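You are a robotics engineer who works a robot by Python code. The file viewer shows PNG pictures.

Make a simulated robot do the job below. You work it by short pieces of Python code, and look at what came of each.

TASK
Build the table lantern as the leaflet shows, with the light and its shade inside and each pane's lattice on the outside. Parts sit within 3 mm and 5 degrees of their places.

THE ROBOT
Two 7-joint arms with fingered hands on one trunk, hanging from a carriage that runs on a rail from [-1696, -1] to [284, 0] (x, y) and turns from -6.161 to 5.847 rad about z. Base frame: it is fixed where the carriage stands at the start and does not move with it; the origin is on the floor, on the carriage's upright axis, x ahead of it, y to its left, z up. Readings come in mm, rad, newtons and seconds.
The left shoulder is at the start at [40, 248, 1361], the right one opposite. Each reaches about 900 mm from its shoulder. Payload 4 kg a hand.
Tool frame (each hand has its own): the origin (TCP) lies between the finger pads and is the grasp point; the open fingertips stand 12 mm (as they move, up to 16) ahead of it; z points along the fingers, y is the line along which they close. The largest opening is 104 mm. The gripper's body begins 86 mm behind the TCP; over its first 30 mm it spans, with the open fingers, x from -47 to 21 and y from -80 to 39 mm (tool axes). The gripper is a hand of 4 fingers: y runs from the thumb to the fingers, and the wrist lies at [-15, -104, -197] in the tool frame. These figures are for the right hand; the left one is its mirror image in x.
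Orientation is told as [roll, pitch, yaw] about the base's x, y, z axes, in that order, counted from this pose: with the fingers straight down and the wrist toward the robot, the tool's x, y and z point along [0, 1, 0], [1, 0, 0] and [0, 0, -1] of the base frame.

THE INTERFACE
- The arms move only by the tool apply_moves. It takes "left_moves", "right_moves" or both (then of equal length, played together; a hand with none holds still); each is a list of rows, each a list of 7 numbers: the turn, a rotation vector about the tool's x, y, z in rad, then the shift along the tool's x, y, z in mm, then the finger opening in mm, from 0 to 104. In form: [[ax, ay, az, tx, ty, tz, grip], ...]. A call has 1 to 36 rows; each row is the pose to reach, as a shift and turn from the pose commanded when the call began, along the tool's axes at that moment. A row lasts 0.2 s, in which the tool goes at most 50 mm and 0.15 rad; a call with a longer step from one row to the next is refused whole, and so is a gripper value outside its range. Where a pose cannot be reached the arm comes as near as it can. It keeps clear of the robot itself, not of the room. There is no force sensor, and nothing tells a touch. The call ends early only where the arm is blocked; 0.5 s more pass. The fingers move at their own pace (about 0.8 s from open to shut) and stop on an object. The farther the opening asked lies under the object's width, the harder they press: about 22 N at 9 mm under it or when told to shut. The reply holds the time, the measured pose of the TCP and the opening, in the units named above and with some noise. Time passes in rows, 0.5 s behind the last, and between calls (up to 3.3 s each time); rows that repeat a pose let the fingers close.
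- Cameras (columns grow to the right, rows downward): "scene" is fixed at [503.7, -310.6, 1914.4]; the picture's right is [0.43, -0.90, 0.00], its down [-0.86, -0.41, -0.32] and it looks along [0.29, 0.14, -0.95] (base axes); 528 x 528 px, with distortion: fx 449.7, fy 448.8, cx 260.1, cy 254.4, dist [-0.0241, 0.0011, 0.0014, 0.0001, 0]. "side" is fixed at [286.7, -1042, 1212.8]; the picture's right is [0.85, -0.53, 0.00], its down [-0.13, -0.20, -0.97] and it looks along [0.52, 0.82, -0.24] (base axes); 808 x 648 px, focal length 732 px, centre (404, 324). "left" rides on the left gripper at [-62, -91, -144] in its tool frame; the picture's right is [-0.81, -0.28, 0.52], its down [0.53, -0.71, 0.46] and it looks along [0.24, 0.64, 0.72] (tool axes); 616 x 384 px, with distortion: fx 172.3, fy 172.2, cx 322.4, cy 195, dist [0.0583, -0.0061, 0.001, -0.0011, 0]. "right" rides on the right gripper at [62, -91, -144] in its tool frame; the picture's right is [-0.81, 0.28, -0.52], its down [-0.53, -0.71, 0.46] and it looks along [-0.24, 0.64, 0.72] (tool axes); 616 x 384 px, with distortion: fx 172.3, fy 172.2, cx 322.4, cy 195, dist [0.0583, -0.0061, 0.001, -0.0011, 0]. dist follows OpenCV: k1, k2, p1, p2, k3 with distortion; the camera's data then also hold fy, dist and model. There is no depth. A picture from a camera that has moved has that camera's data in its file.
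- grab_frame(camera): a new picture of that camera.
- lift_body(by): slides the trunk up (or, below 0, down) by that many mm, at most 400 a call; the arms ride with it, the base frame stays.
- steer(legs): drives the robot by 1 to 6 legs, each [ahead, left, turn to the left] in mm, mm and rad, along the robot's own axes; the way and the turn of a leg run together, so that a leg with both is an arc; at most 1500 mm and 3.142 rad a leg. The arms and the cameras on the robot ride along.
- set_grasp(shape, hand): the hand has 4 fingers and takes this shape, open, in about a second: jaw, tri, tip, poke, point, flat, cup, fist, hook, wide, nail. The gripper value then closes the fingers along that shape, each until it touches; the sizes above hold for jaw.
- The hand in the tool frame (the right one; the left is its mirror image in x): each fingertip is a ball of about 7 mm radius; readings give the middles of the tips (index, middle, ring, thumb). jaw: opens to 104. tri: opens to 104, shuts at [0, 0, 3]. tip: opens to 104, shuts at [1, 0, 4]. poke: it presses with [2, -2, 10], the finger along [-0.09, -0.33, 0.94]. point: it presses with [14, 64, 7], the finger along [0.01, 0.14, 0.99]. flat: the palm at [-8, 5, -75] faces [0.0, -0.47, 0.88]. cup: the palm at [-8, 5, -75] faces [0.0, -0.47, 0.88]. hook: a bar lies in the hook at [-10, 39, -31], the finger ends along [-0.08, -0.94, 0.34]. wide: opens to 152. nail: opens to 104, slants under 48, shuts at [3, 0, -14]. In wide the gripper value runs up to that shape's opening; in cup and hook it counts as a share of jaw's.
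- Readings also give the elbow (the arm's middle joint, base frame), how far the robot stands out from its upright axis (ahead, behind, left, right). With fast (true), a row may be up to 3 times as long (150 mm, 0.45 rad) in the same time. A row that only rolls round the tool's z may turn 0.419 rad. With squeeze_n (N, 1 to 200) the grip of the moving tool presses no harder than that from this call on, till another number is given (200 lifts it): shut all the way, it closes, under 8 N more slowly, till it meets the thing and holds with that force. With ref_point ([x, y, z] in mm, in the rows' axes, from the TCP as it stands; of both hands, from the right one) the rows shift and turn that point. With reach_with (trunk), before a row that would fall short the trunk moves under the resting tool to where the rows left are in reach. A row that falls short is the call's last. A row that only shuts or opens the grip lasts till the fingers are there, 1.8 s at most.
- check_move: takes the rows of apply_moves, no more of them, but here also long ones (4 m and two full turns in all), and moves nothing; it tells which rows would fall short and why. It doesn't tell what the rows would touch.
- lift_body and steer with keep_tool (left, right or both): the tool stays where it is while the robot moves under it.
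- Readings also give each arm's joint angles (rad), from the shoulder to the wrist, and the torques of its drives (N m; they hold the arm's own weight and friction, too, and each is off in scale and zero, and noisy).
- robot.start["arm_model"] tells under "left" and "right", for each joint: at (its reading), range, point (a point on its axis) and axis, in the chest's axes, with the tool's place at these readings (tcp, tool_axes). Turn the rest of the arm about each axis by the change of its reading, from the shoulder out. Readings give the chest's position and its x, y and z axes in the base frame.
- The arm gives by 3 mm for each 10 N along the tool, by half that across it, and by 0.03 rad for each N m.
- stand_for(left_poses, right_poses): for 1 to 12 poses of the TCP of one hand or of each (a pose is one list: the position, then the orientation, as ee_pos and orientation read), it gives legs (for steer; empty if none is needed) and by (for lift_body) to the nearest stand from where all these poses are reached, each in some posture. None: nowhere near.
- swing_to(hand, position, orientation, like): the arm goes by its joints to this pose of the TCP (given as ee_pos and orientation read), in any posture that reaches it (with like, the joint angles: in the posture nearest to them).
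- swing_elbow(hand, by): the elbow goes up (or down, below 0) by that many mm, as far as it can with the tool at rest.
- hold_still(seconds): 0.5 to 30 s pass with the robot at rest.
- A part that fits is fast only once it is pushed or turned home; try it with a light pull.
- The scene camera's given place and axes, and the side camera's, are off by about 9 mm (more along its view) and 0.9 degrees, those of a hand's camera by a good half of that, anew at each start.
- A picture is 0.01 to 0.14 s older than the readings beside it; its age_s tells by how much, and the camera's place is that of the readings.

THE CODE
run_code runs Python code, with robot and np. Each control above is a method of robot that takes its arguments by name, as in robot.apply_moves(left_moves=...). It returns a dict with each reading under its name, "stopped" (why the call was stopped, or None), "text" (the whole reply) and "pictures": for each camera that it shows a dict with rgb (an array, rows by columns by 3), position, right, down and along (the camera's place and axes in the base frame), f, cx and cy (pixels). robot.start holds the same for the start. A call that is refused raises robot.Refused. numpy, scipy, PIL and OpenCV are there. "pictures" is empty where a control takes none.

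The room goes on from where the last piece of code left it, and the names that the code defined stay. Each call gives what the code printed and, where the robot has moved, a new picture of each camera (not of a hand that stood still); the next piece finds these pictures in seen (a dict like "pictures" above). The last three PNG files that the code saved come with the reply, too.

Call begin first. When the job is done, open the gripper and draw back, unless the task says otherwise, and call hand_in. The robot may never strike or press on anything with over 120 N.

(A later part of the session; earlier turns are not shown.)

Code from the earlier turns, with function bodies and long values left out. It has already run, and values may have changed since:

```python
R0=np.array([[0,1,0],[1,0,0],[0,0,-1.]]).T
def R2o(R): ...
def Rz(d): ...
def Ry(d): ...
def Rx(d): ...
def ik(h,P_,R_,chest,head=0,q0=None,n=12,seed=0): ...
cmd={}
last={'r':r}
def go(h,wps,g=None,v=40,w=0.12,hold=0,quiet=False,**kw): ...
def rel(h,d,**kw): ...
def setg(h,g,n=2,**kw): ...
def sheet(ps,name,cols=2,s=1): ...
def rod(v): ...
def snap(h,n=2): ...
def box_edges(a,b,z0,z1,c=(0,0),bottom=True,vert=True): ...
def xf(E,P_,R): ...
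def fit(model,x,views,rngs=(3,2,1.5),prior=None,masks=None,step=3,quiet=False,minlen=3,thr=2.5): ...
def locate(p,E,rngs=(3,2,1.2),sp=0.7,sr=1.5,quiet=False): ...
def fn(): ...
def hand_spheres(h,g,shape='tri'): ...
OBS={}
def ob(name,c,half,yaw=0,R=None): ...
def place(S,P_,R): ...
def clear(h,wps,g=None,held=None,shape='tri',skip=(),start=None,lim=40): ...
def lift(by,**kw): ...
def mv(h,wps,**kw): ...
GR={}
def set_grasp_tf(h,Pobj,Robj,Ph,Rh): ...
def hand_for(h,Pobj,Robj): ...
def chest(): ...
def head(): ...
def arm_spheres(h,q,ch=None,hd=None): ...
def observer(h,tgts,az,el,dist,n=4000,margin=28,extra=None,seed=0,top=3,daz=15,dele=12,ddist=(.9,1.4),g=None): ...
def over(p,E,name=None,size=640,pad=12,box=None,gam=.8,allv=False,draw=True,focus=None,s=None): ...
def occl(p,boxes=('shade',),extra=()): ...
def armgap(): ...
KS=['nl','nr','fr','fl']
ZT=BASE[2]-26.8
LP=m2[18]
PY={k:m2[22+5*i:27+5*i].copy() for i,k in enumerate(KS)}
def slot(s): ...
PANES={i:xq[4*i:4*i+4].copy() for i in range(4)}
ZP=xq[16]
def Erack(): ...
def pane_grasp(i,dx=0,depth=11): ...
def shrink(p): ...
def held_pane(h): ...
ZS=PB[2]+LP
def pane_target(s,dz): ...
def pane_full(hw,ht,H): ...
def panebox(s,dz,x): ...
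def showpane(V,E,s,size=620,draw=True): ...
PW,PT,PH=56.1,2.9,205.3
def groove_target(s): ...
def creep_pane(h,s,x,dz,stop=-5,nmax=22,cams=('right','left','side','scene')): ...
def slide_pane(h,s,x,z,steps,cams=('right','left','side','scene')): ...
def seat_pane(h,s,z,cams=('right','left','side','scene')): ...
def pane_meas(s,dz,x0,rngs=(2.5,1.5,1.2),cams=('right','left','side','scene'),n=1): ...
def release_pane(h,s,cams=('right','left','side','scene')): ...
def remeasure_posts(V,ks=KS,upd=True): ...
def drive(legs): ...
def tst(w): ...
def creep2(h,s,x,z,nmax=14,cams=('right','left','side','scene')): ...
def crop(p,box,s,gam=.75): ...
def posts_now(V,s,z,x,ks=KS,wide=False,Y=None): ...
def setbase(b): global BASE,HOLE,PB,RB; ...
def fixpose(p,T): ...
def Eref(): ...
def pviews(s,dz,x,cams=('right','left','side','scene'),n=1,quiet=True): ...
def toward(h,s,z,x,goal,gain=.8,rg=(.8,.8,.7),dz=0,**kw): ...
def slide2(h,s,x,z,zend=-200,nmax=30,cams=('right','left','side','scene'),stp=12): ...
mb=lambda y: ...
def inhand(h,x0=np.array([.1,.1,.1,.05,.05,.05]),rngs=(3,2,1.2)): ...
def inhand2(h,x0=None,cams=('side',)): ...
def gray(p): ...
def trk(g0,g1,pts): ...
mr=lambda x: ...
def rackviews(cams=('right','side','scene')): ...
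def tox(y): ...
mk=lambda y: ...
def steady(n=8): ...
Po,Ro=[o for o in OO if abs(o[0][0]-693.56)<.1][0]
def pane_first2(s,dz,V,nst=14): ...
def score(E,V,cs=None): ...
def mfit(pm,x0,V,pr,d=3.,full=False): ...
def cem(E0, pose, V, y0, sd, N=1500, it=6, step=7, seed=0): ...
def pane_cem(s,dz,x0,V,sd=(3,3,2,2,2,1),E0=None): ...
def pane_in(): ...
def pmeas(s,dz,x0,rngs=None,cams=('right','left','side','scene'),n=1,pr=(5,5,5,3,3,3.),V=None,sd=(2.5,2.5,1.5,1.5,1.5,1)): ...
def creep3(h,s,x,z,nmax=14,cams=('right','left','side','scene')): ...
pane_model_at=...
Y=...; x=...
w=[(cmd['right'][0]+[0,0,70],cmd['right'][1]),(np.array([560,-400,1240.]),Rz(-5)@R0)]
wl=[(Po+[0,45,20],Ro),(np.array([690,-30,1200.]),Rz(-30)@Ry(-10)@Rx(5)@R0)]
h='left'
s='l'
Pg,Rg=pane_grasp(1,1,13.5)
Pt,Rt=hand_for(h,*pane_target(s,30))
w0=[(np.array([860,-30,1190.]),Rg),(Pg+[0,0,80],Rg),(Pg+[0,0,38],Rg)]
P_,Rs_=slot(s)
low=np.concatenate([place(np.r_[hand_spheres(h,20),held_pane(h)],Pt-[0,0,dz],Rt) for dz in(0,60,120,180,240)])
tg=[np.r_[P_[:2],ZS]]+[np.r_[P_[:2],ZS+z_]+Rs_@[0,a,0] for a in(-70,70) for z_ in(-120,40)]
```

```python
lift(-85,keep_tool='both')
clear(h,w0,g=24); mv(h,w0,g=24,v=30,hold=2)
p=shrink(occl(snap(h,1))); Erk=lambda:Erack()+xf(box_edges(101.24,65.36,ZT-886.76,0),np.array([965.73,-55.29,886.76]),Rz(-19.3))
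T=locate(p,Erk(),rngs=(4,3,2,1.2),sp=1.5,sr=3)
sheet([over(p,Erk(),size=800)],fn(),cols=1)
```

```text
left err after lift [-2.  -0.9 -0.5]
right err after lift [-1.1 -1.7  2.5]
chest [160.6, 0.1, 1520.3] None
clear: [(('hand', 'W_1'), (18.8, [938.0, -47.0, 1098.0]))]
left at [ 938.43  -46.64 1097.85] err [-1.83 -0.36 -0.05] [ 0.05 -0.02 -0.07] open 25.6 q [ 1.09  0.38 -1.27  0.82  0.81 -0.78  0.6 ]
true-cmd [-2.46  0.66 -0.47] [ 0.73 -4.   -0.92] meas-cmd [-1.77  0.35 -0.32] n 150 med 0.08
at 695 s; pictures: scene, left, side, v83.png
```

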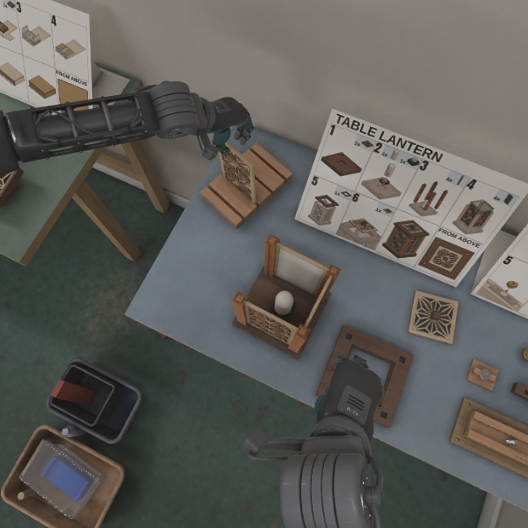

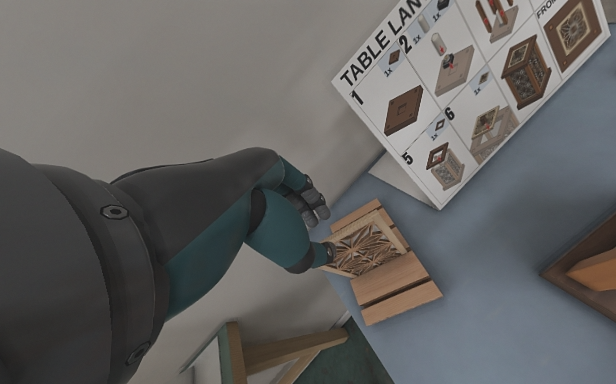

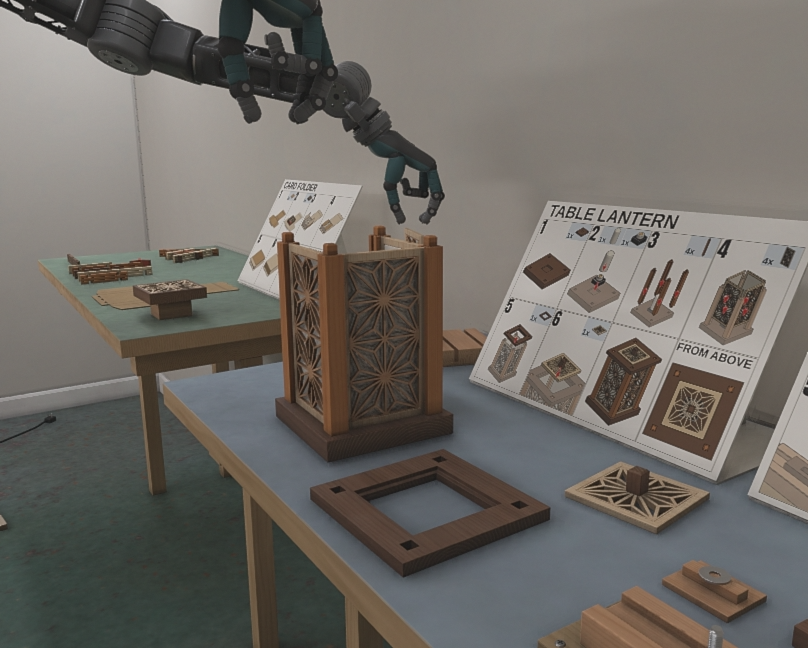

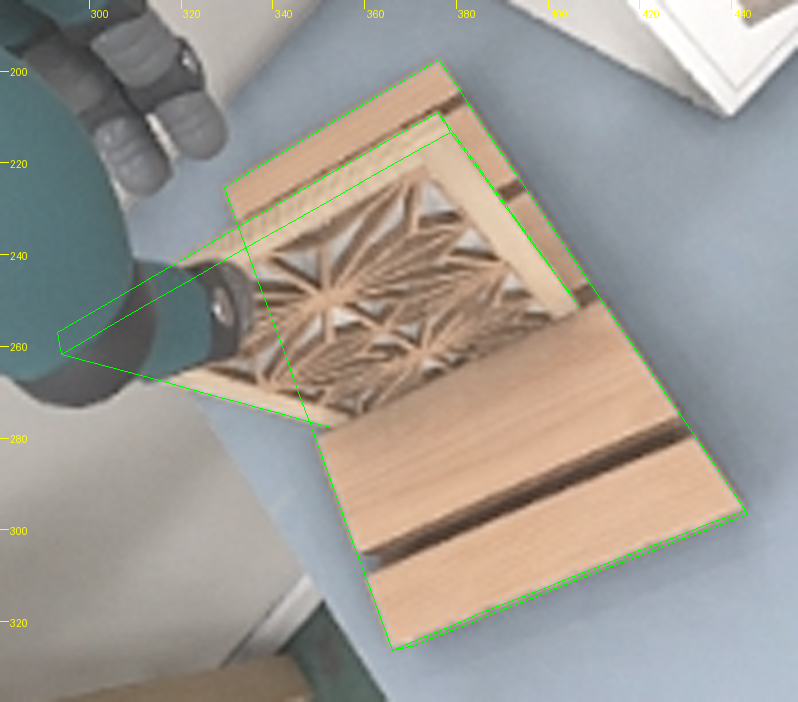

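```python
HH='left'
e=T[0]-cmd[h][0]
go(h,[(Pg-e,Rg)],v=6,hold=2)
p=shrink(occl(snap(h,1))); T=locate(p,Erk()); print('true-goal',T[0]-Pg)
d=Pg-T[0]
if np.linalg.norm(d)>1.2:
    rel(h,d*.7,v=2,hold=2); p=shrink(occl(snap(h,1))); T=locate(p,Erk()); print('true-goal',T[0]-Pg)
r=setg(h,0,n=8,squeeze_n=8); print(r[h+'_fingertips'])
set_grasp_tf(h,np.array([*(Pg[:2]+Rz(-19.3)[:2,:2]@[-1,0]),ZP]),Rz(-19.3),*T); print(GR[h][0])
rel(h,[0,0,20],v=3,hold=1); r=rel(h,[0,0,20],v=8,hold=1); print(r[h+'_fingertips'])
```

```text
left at [ 940.89  -47.3  1060.32] err [-1.19 -2.5  -0.92] [ 0.05 -0.02 -0.07] open 25.6 q [ 1.06  0.28 -1.26  0.63  0.83 -0.68  0.53]
true-cmd [-1.66 -0.94 -2.24] [ 0.9  -1.75 -0.73] meas-cmd [-1.5  -1.51 -1.33] n 168 med 0.12
true-goal [ 0.79 -1.6  -1.77]
left at [ 940.33  -46.18 1061.56] err [-1.73  0.58 -1.26] [ 0.05 -0.02 -0.07] open 25.6 q [ 1.06  0.29 -1.26  0.66  0.82 -0.69  0.54]
true-cmd [-2.08 -0.35 -2.78] [ 1.12 -1.6  -0.98] meas-cmd [-2.38  0.3  -1.74] n 172 med 0.14
true-goal [-0.17  0.11 -1.07]
left at [ 940.33  -46.18 1061.56] err [-1.53  0.68 -0.96] [ 0.02 -0.13 -0.07] open 1.1 q [ 1.06  0.29 -1.26  0.66  0.82 -0.69  0.54]
[[-9.1, 4.4, 5.1], [9.2, 5.9, 3.1], [25.1, -5.9, -64.9], [0.5, -10.9, 3.1]]
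[ -0.03  -0.78 -14.57]
left at [ 940.33  -46.18 1081.56] err [-1.63 -0.92  0.14] [ 0.02 -0.13 -0.07] open 1.1 q [ 1.07  0.34 -1.25  0.74  0.81 -0.74  0.57]
left at [ 940.33  -46.18 1101.56] err [-1.03  0.28 -2.56] [ 0.05 -0.02 -0.07] open 1.1 q [ 1.09  0.37 -1.24  0.81  0.8  -0.79  0.58]
[[-8.6, 5.1, 3.6], [9.1, 6.0, 4.8], [25.7, -3.7, -65.1], [0.5, -10.9, 3.1]]
at 704 s; pictures: scene, left, side
```

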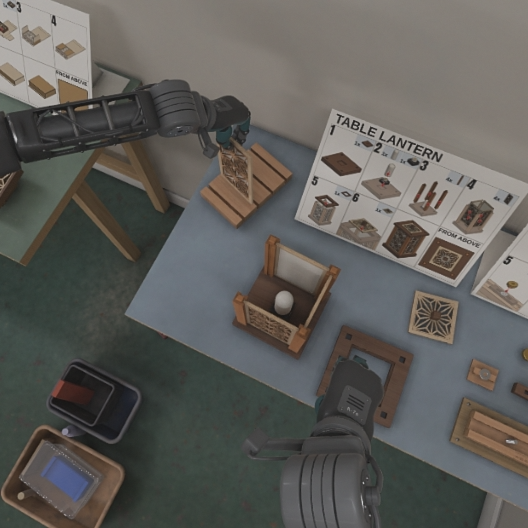

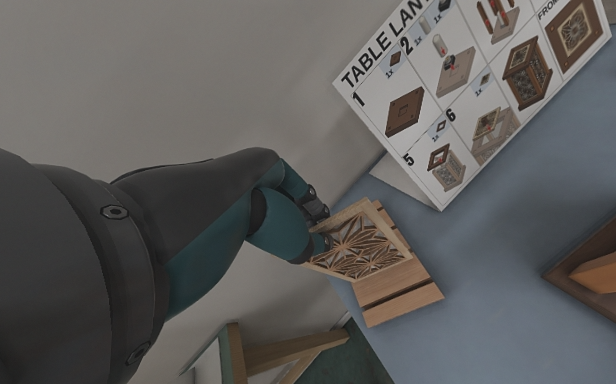

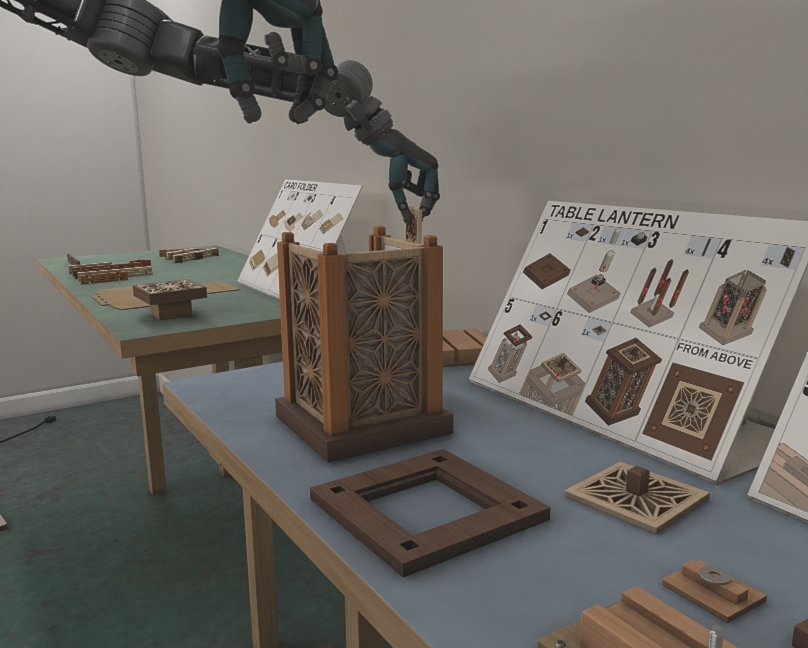

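```python
PANES.pop(1); OBS.pop('W_1')
Pt,Rt=hand_for(h,*pane_target(s,30))
w=[(np.array([925,-47,1290.]),cmd[h][1]),(np.array([830,-110,1340.]),Rz(-55)@R0),(Pt+[0,0,20],Rt),(Pt,Rt)]
clear(h,w,held=held_pane(h)); print(tst(w+[(Pt-[0,0,238],Rt)]))
mv(h,w,v=20,w=.07,hold=2)
low=[place(np.r_[hand_spheres(h,20),held_pane(h)],Pt-[0,0,dz],Rt) for dz in(0,60,120,180,240)]
for dz in(120,240): low.append(arm_spheres(h,ik(h,Pt-[0,0,dz],Rt,chest(),head(),q0=last['r']['left_joint angles'],n=1)[0][1]))
low=np.concatenate(low)
tg=[np.r_[P_[:2],ZS]]+[np.r_[P_[:2],ZS+z_]+Rs_@[0,a,0] for a in(-70,70) for z_ in(-160,40)]
OO=[]
for az,el,D in((-25,15,220),(-15,15,220),(-20,5,230)):
    print(az); OO+=observer('right',tg,az,el,D,extra=low,top=3,daz=8,dele=12,margin=35)
```

```text
clear: [(('held', 'P_fl'), (16.2, [714.0, -207.0, 1316.0])), (('held', 'P_nl'), (16.2, [714.0, -207.0, 1316.0])), (('held', 'rackfoot'), (29.7, [940.0, -46.0, 1111.0])), (('held', 'W_f'), (32.3, [714.0, -207.0, 1316.0])), (('held', 'W_n'), (32.3, [714.0, -207.0, 1316.0]))]
every row is in reach
left at [ 714.32 -206.72 1316.37] err [-2.22  0.62  1.03] [-0.17 -0.07 -0.05] open 2.2 q [ 1.27  0.39 -1.15  1.41  1.47 -1.21 -0.38]
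-25
obs [ 581.9  -278.66 1115.04] [-27.56 -14.82 -27.79] clear 37 D 217 az -26 el 25 marg 0.44
obs [ 573.76 -268.64 1067.79] [  7.95 -20.21 -62.62] clear 45 D 202 az -25 el 24 marg 0.46
obs [ 597.31 -275.03 1124.81] [-26.12 -34.13 -29.26] clear 37 D 210 az -30 el 17 marg 0.48
-15
obs [ 573.48 -289.46 1102.32] [-17.97 -12.61 -25.73] clear 35 D 231 az -17 el 26 marg 0.51
obs [ 580.62 -279.46 1029.34] [ 18.08 -28.97 -60.5 ] clear 38 D 211 az -19 el 7 marg 0.59
obs [ 572.01 -270.03 1069.09] [  9.87 -18.72 -55.49] clear 44 D 219 az -20 el 24 marg 0.57
-20
obs [ 574.92 -279.52 1083.4 ] [-17.56 -24.1  -29.32] clear 36 D 227 az -21 el 15 marg 0.6
obs [ 579.99 -288.21 1117.75] [-36.68 -31.22 -23.1 ] clear 37 D 214 az -25 el 11 marg 0.48
obs [ 569.69 -288.46 1065.64] [ -0.49 -29.56 -47.3 ] clear 41 D 218 az -19 el 13 marg 0.59
at 710 s; pictures: scene, left, side
```

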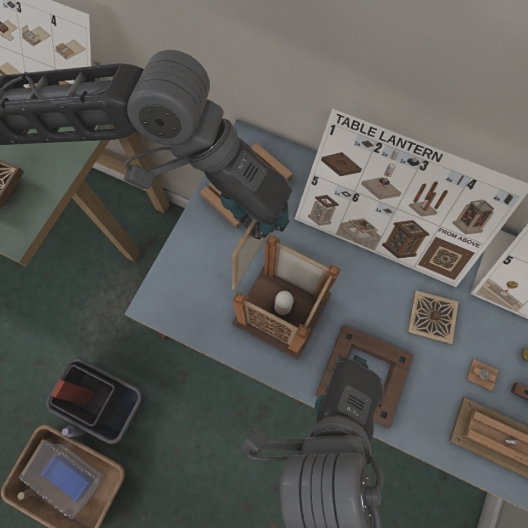

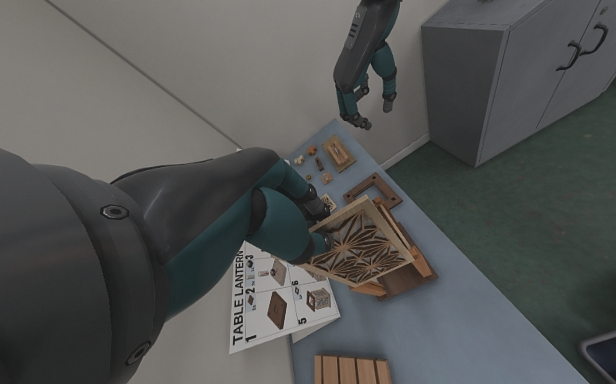

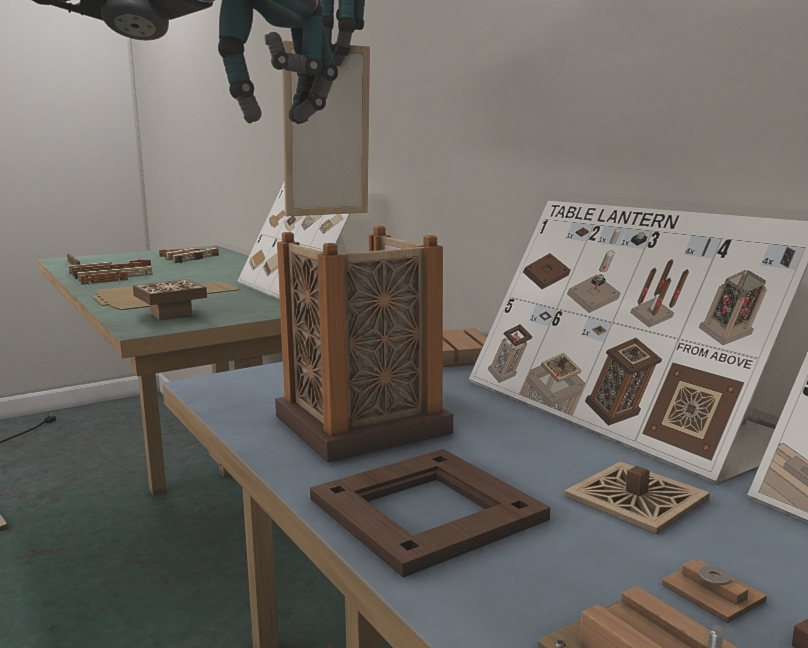

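```python
Po,Ro=[o for o in OO if abs(o[0][0]-573.76)<.1][0]
wr=[(np.array([540,-340,1190.]),Rz(-35)@Ry(-10)@R0),(Po+[-30,0,25],Ro),(Po,Ro)]
clear('right',wr); mv('right',wr,v=25,hold=2); armgap()
CA=('left','right','side','scene')
V=pviews(s,30,np.zeros(6),cams=CA,n=2,quiet=False)
xc,sc=pane_cem(s,30,np.zeros(6),V,sd=(5,5,4,2.5,2.5,1.5),E0=pane_full(PW,PT,PH)+pane_in()); print(xc)
x,e,V,pm=pmeas(s,30,xc,V=V)
Y=posts_now(V,s,30,x)
showpane(V,pm(x),s,size=600)
```

```text
clear: []
right at [ 573.76 -268.64 1067.79] err [-2.56 -3.36  2.31] [-0.38  0.09  0.02] open 26.5 q [ 0.48  0.44 -1.27  1.8  -0.4  -1.78  1.9 ]
arm gap 198.0 arms to things [(327, 'wall'), (175, 'P_nl')]
true-cmd [-2.16  0.37 -2.03] [-3.09 -2.87  1.24] meas-cmd [-2.61 -0.4  -2.25] n 217 med 0.17
true-cmd [-2.19 -2.38  0.92] [-9.68  0.03  2.78] meas-cmd [-2.6  -2.94  1.72] n 759 med 0.22
[-14.93  -4.4   -0.71  -0.49   3.87  -1.03]
z 29.0 corners n -13.58 -15.06 along -3.96 rot [-0.46  3.84 -0.79] top -0.6 -2.3 open 2.8 sc 269 dc [0.3 0.1]
    nl top [-0.27  0.31] yaw 0.3;    nr top [-0.39  0.61] yaw -0.3;    fr top [-1.  -0.4] yaw 0.7;    fl top [-0.18  0.26] yaw 0.5;
at 713 s; pictures: scene, right, side, v84.png
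```

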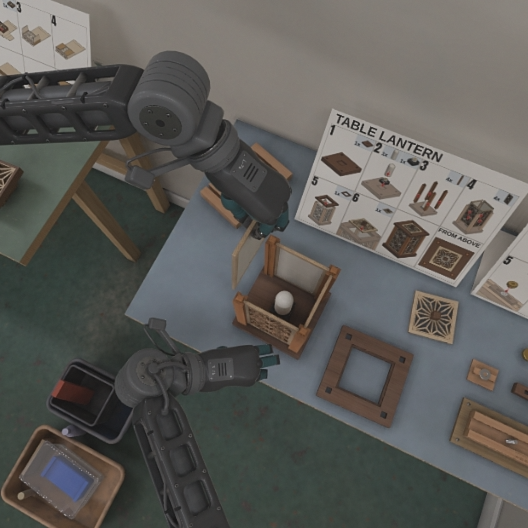

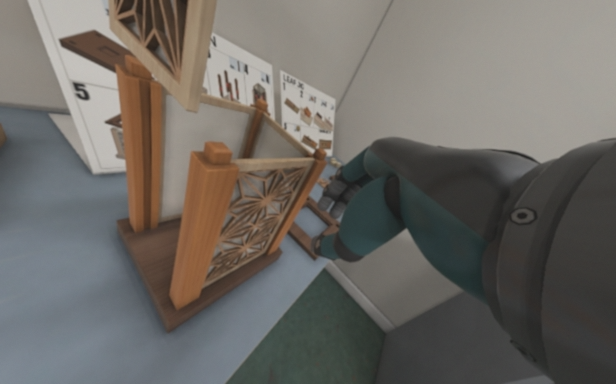

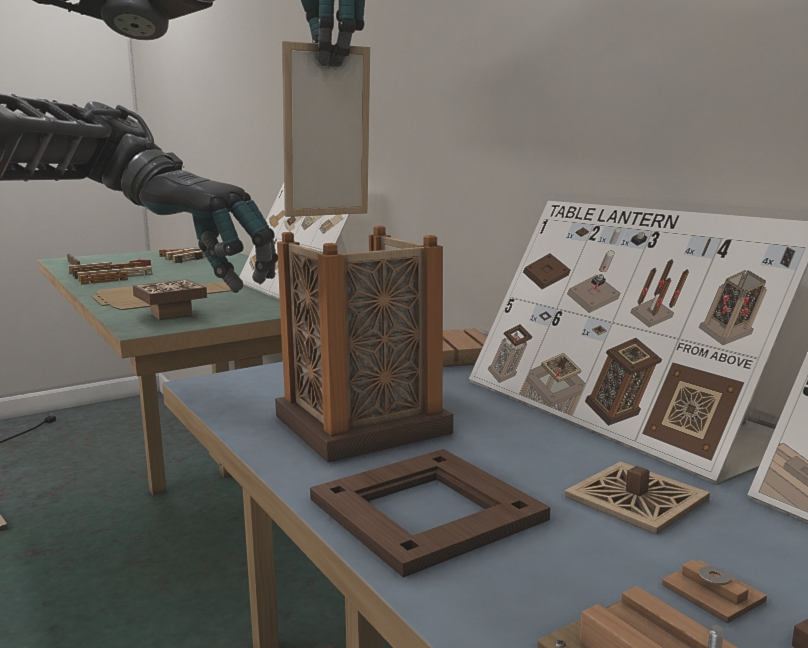

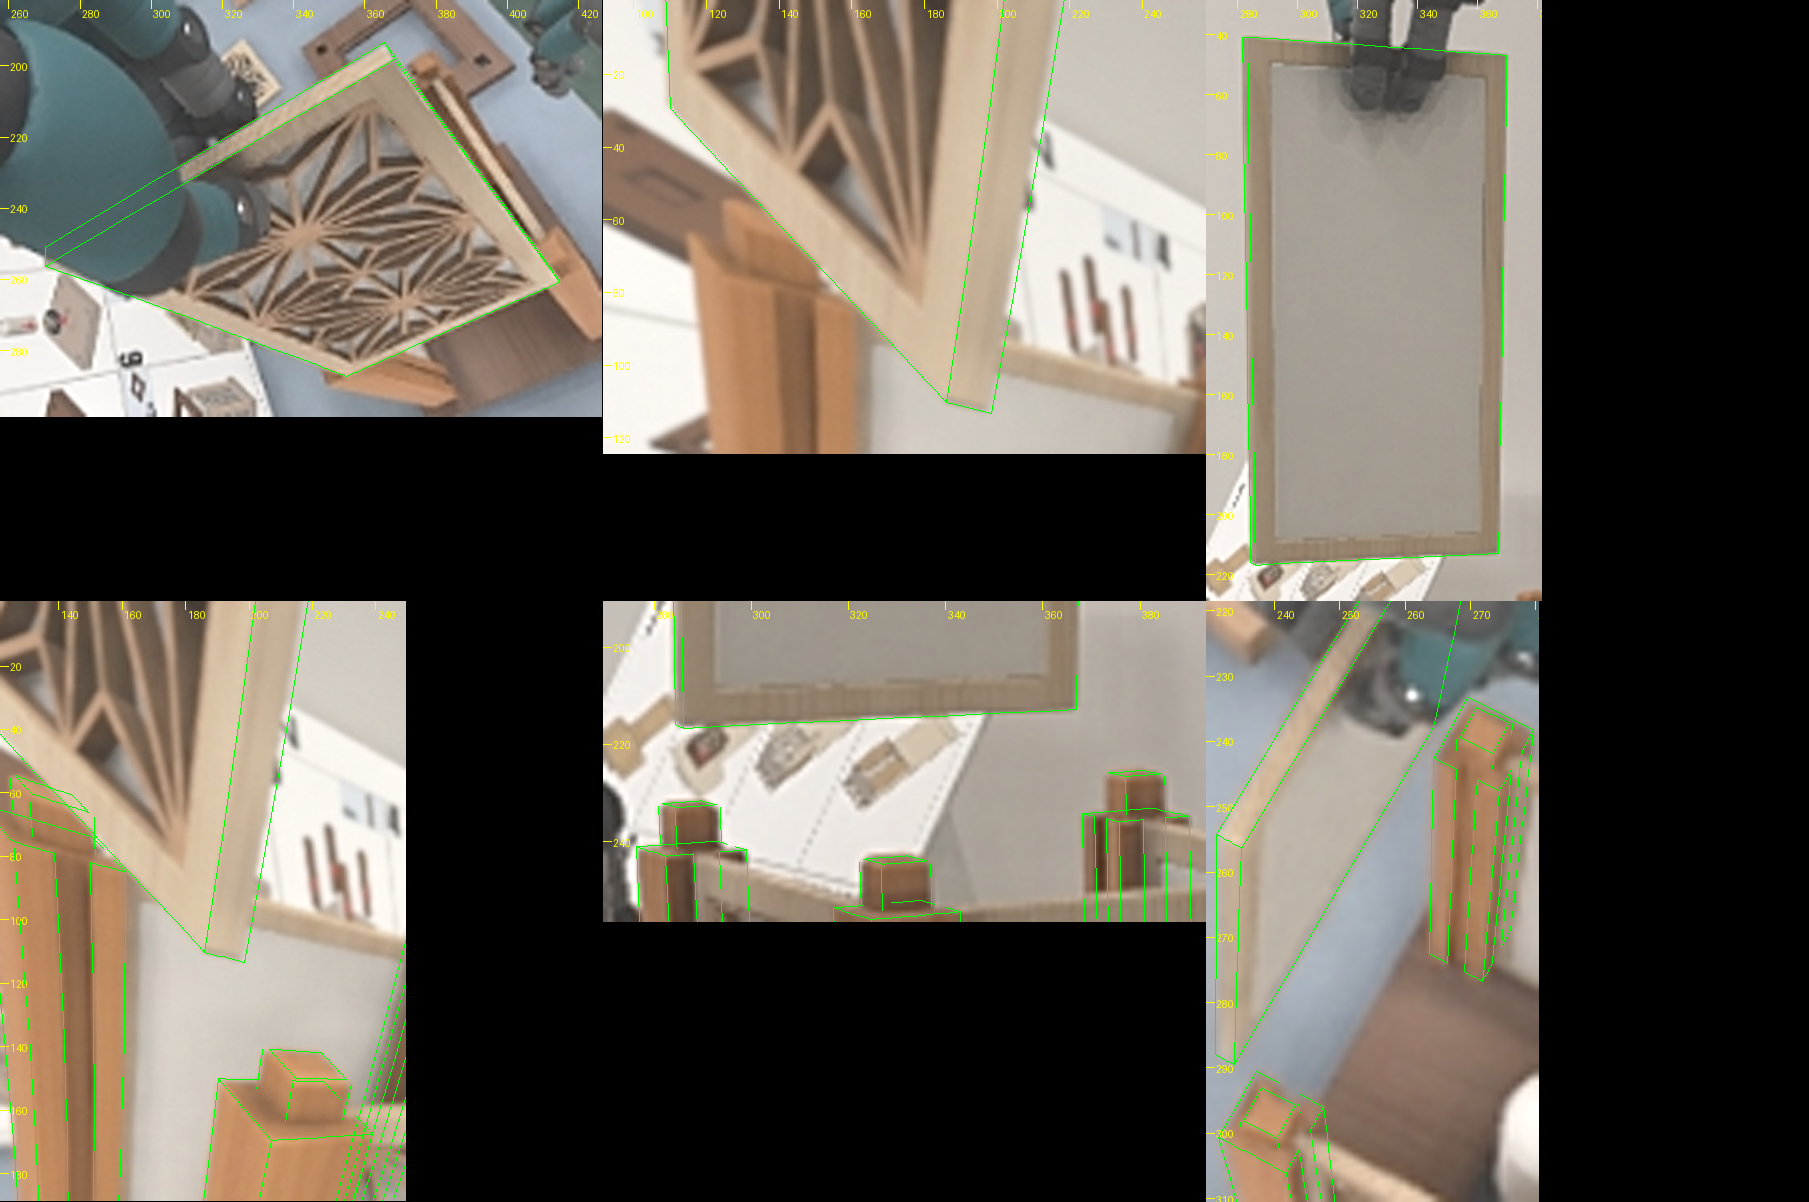

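```python
PY.update({k:Y[k] for k in('nl','fl')}); gt=groove_target(s); print(gt)
z=30+x[2]; x[2]=0
for z2 in(27,21,15.5):
    x=toward(h,s,z,x,gt,gain=.95 if z2>25 else .75,rg=(.9,.95,.8) if z2>25 else (.7,.7,.7),dz=z2-z); z=z2
    x,e,V,pm=pmeas(s,z,x,cams=CA); z+=x[2]; x[2]=0
xd=fit(lambda y:xf(pane_full(PW,y[6],PH),np.r_[P_[:2],ZS+z]+Rs_@y[:3],Rs_@rod(np.radians(y[3:6]))),np.r_[x,2.7],V,rngs=(2.5,1.5,1.2))
showpane(V,pane_model_at(s,z)(x),s,size=600)
```

```text
[-0.25 -0.24  0.    0.    0.   -0.1 ]
z 27.7 corners n -1.78 -2.29 along 0.07 rot [-0.07  0.95 -0.27] top 1.4 0.3 open 2.8 sc 256 dc [0.1 0.1]
z 20.7 corners n -1.45 -1.40 along -1.53 rot [-0.33  0.19  0.02] top -0.7 -0.3 open 2.8 sc 259 dc [-0.1  0.5]
z 15.3 corners n 1.92 2.25 along -0.10 rot [-0.06 -0.16  0.18] top 1.5 0.1 open 2.8 sc 324 dc [-0.   0.5]
fit [ 1.81 -0.33  0.   -0.06 -0.15  0.07  2.87] sd [0.05 0.06 0.04 0.03 0.02 0.04 0.04] n [96, 96, 178, 62] med 0.15
at 717 s; pictures: scene, left, side, v85.png
```

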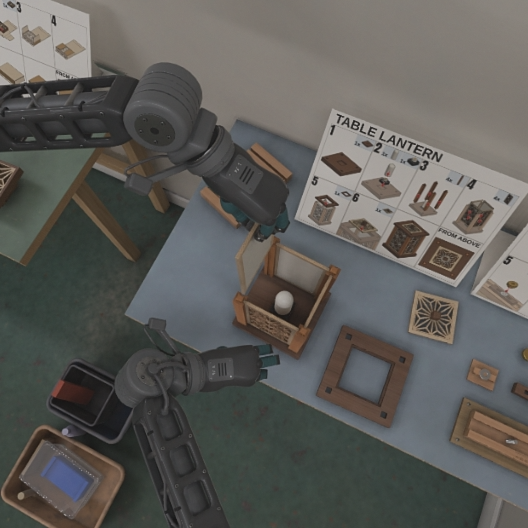

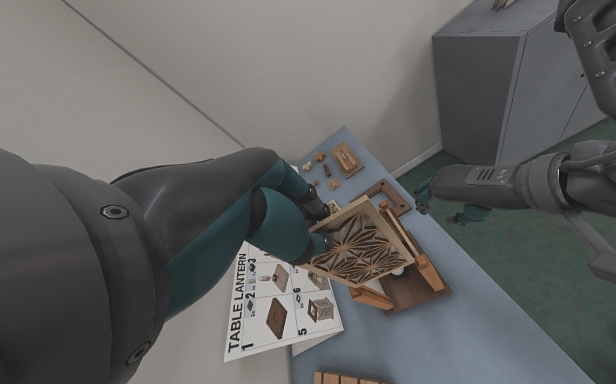

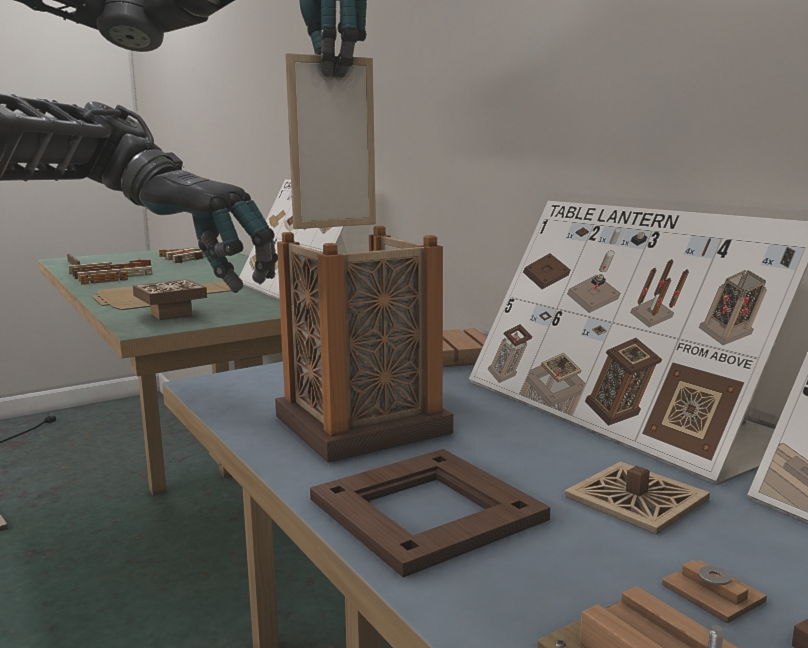

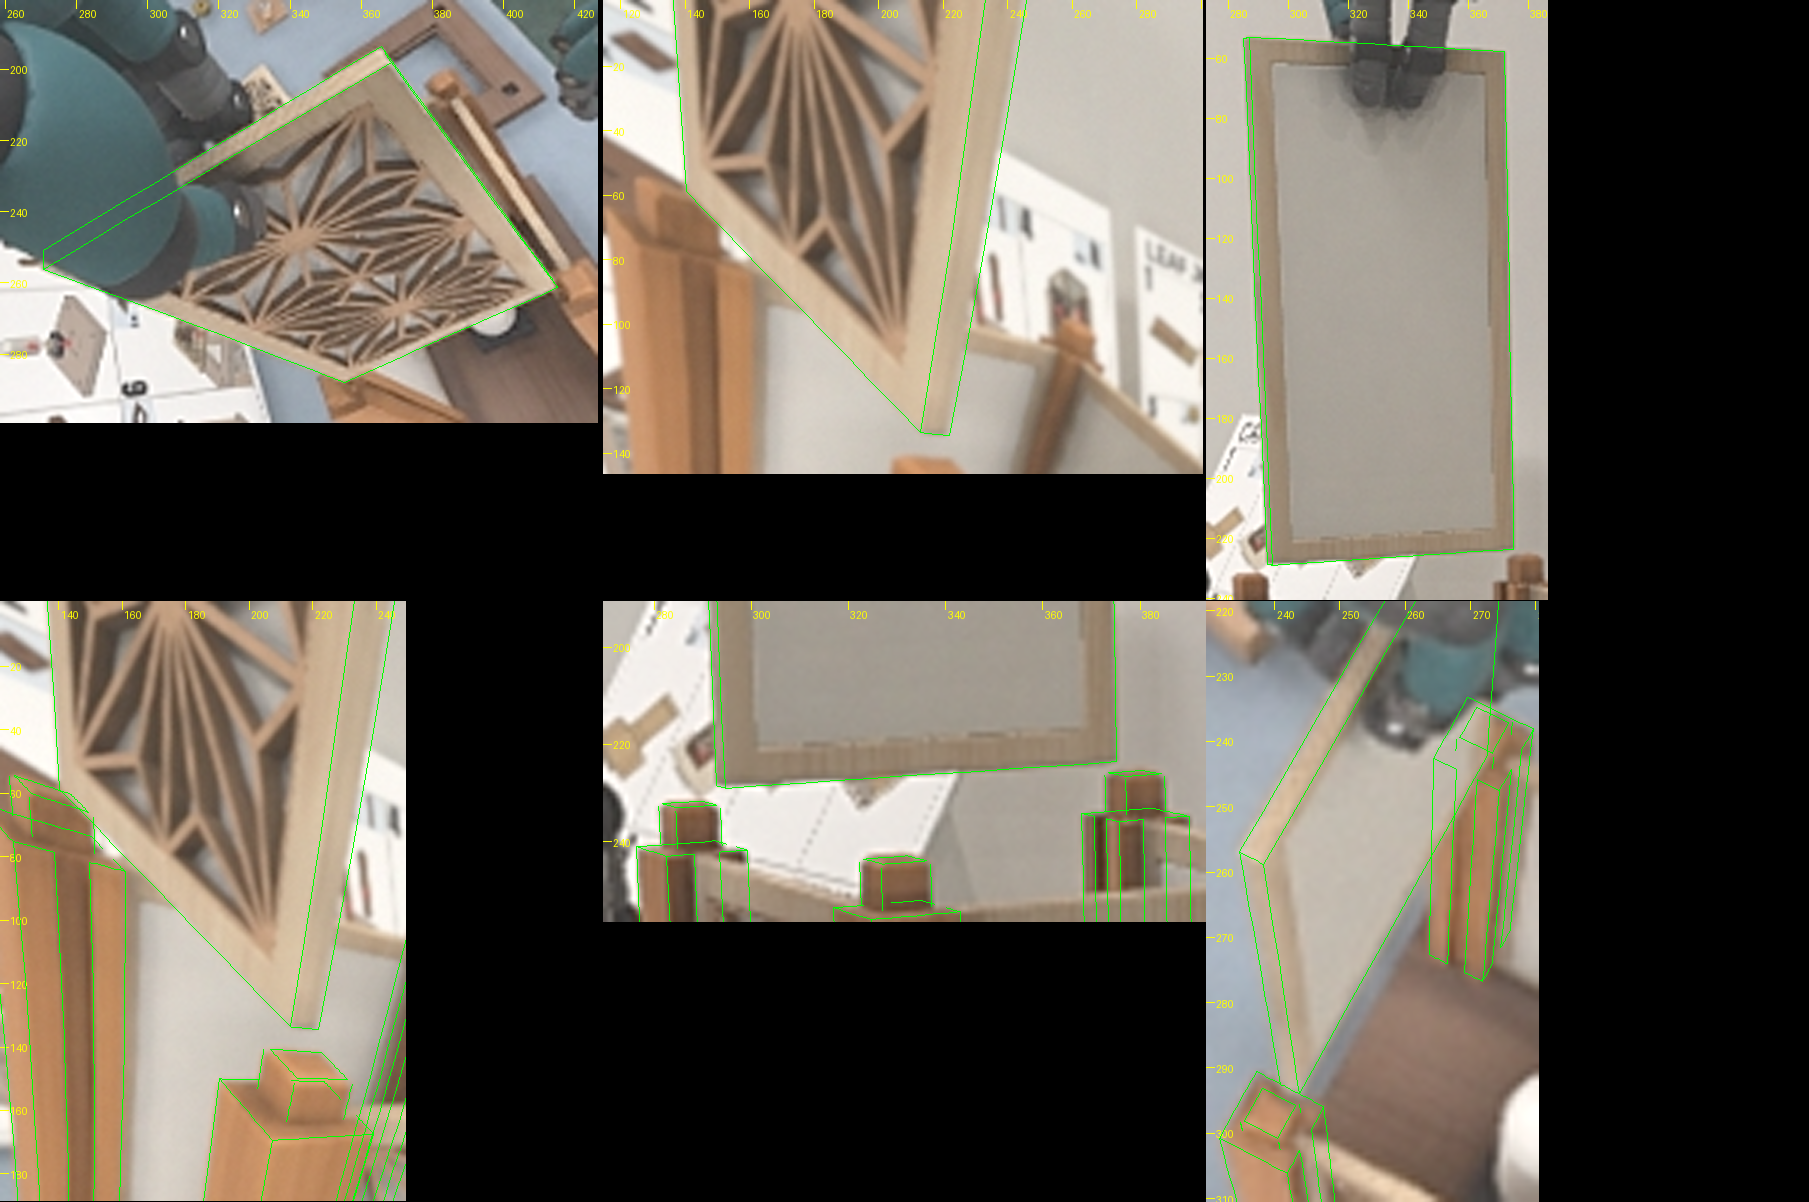

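```python
x,V,pm,z,ok=creep3(h,s,x,z,cams=CA)
if ok:
    LOCK={'right':V[1]['true']}; GOODP=['nr','fr']
    x,V,pm,z,Y=slide2(h,s,x,z,zend=-55,nmax=8,stp=13,cams=CA)
showpane(V,pane_model_at(s,z)(x),s,size=600)
```

```text
z 8.1 corners n -0.04 0.34 along -0.25 rot [-0.05 -0.19  0.2 ] top -0.5 -0.1 open 2.8 sc 307 dc [-0.   0.1]
z 2.9 corners n -0.17 -0.84 along 0.55 rot [-0.1  -0.12 -0.35] top -0.9 0.9 open 2.8 sc 287 dc [0.1 0.4]
z 2.0 corners n 0.07 0.40 along -0.46 rot [-0.09 -0.13  0.17] top -0.2 -0.1 open 2.8 sc 277 dc [0.1 0.5]
z -3.0 corners n 0.43 -0.18 along 0.02 rot [ 0.   -0.22 -0.32] top -0.7 0.0 open 1.5 sc 261 dc [0.2 0.5]
in
z -17.1 corners n 0.08 0.59 along 0.35 rot [ 0.44 -0.08  0.27] top 0.1 -1.2 open 1.9 sc 282 dc [-0.2 -0.1]
    fl top [-0.    0.33] yaw 0.6;    nl top [-0.24  0.39] yaw 0.2;
z -28.8 corners n 0.03 -0.19 along 1.06 rot [ 0.27  0.32 -0.11] top 1.1 0.1 open 1.9 sc 236 dc [-0.4  0.4]
    fl top [0.31 0.18] yaw 0.7;    nl top [-0.17  0.4 ] yaw 0.1;
z -42.4 corners n -0.13 0.03 along 0.74 rot [ 0.33 -0.41  0.08] top -1.5 -0.4 open 1.9 sc 257 dc [-0.2  0.3]
    fl top [0.01 0.4 ] yaw 0.7;    nl top [-0.22  0.35] yaw 0.1;
z -54.7 corners n -0.07 0.17 along 0.78 rot [ 0.28 -0.42  0.13] top -1.5 -0.2 open 1.9 sc 231 dc [-0.3  0.4]
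    fl top [-0.1   0.45] yaw 0.6;    nl top [-0.25  0.4 ] yaw 0.4;
at 726 s; pictures: scene, left, side, v86.png
```

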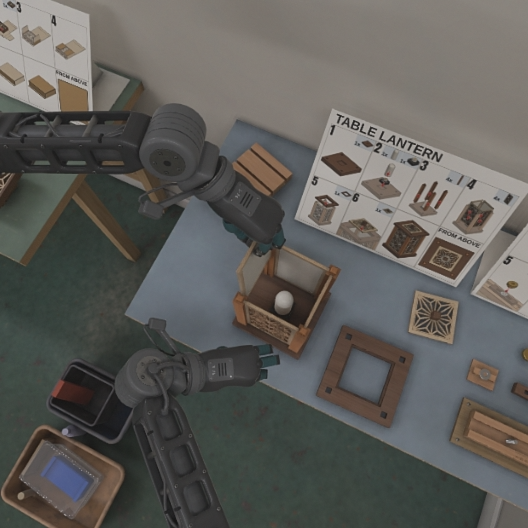

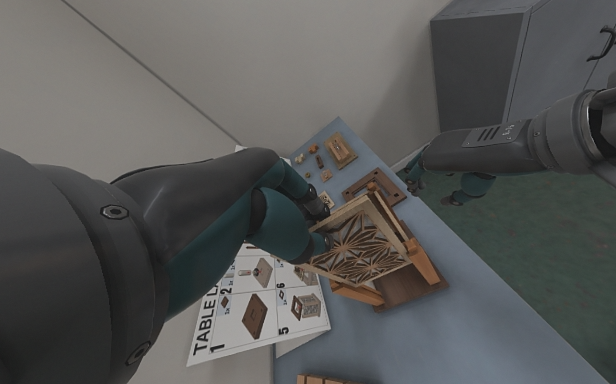

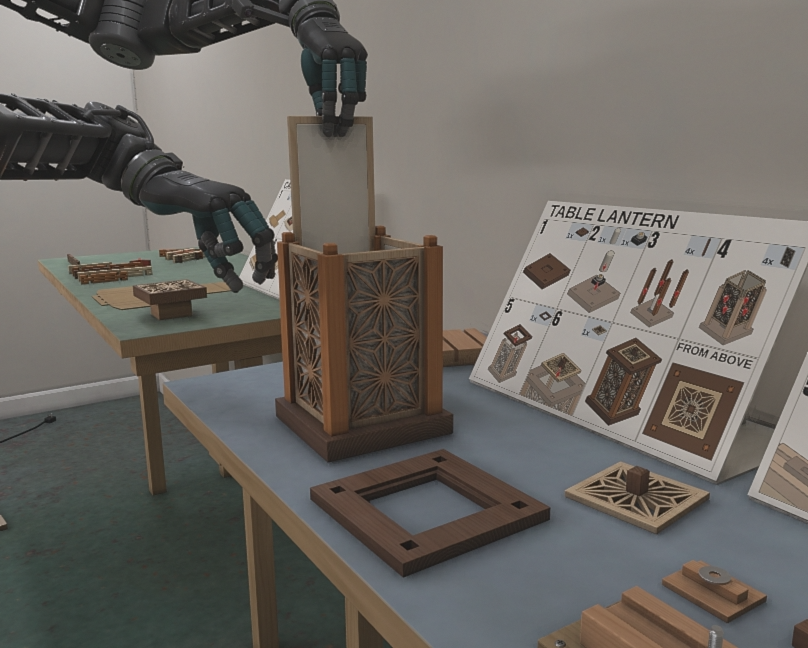

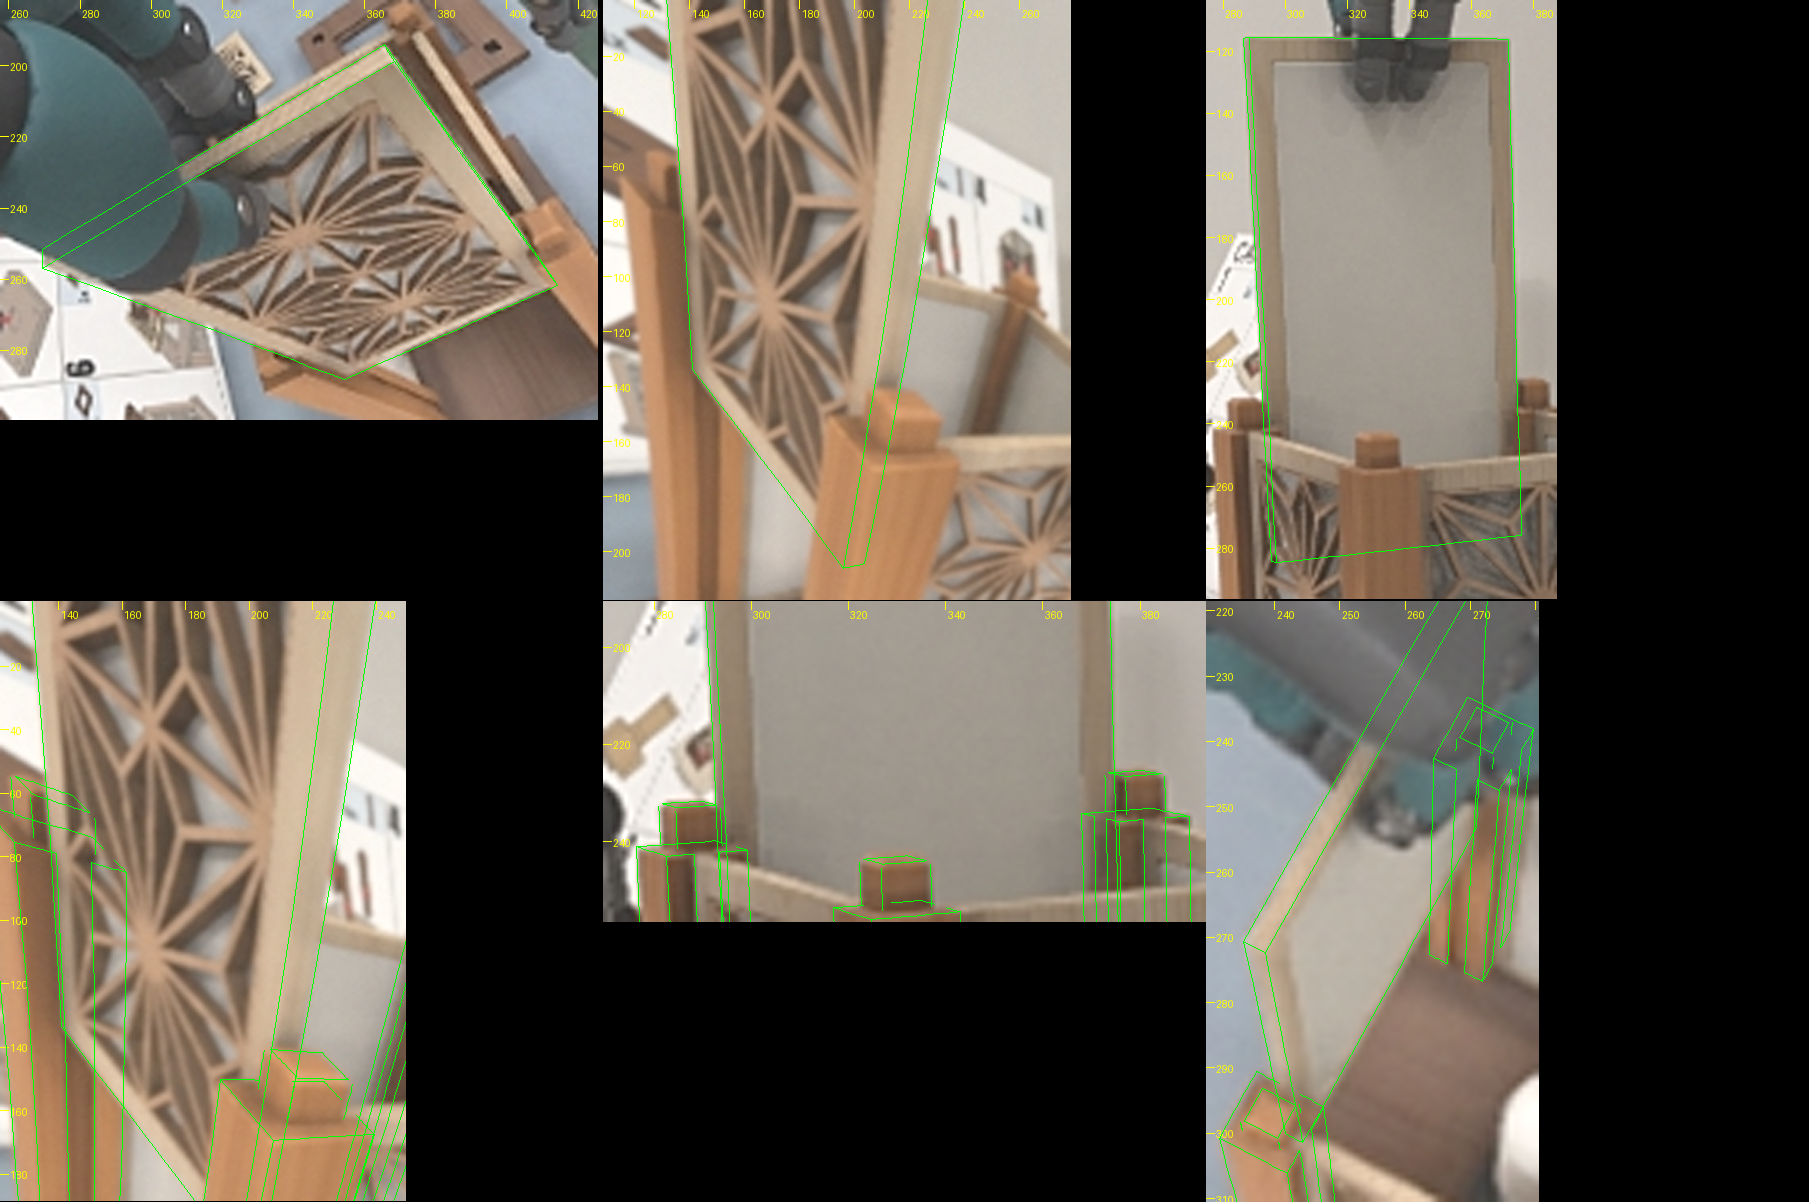

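```python
x,V,pm,z,Y=slide2(h,s,x,z,zend=-202,nmax=14,stp=17,cams=CA); armgap()
sheet([over(p,pane_model_at(s,z)(x),size=600) for i,p in enumerate(V[:3])],fn(),cols=3)
```

```text
z -71.0 corners n -0.30 0.02 along 0.82 rot [ 0.23 -0.09  0.17] top -0.5 -0.0 open 1.9 sc 219 dc [-0.2  1.1]
    fl top [0.   0.52] yaw 0.7;    nl top [-0.17  0.51] yaw 0.2;
z -88.9 corners n -0.25 0.17 along 0.85 rot [ 0.24 -0.09  0.22] top -0.4 -0.0 open 1.9 sc 194 dc [-0.4  0.1]
    fl top [-0.18  0.47] yaw 0.7;    nl top [-0.13  0.43] yaw -0.0;
z -105.4 corners n 0.08 0.34 along -0.69 rot [-0.28 -0.12  0.14] top -0.2 0.3 open 1.9 sc 304 dc [-0.1 -0.8]
    fl top [-0.21  0.49] yaw 0.7;    nl top [-0.12  0.47] yaw -0.0;
z -121.9 corners n 0.13 -0.26 along -0.31 rot [-0.14  0.04 -0.21] top 0.1 0.2 open 1.9 sc 248 dc [-0.2 -0.4]
    fl top [-0.25  0.32] yaw 0.9;    nl top [-0.23  0.31] yaw 0.2;
z -139.4 corners n 0.08 -0.65 along -0.78 rot [-0.17 -0.34 -0.38] top -1.5 -0.2 open 1.9 sc 265 dc [-0.2 -0.3]
    fl top [-0.22  0.88] yaw 0.7;    nl top [-0.07  1.79] yaw -0.1;
z -156.9 corners n 0.28 -0.00 along 0.12 rot [-0.09  0.01 -0.15] top 0.2 0.4 open 1.9 sc 220 dc [-0.1  0.6]
    fl top [-0.49  0.49] yaw 0.8;    nl top [-0.18  0.4 ] yaw -0.1;
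z -173.2 corners n 0.53 0.11 along -0.16 rot [-0.1   0.13 -0.22] top 0.8 0.2 open 1.9 sc 207 dc [-0.  0.]
    fl top [-0.74  0.04] yaw 0.9;    nl top [-0.3   0.34] yaw -0.0;
z -191.2 corners n 0.66 0.10 along 0.51 rot [-0.15 -0.02 -0.29] top 0.3 1.0 open 1.9 sc 188 dc [-0.   0.4]
    fl top [0.44 0.19] yaw 1.2;    nl top [-0.18  0.35] yaw -0.3;
z -200.6 corners n -0.21 0.14 along -0.95 rot [-0.32 -0.2   0.19] top -0.7 0.2 open 1.9 sc 163 dc [-0.  -0.2]
    fl top [-0.37  1.44] yaw 1.1;    nl top [-0.12  1.37] yaw -0.0;
z -201.8 corners n 0.02 0.01 along -0.68 rot [-0.16 -0.34 -0.  ] top -1.2 -0.1 open 1.9 sc 183 dc [0.  0.9]
    fl top [-0.34  1.47] yaw 1.1;    nl top [-0.19  1.54] yaw -0.1;
arm gap 79.0 arms to things [(159, 'P_fl'), (174, 'P_nl')]
at 739 s; pictures: scene, left, side, v87.png
```

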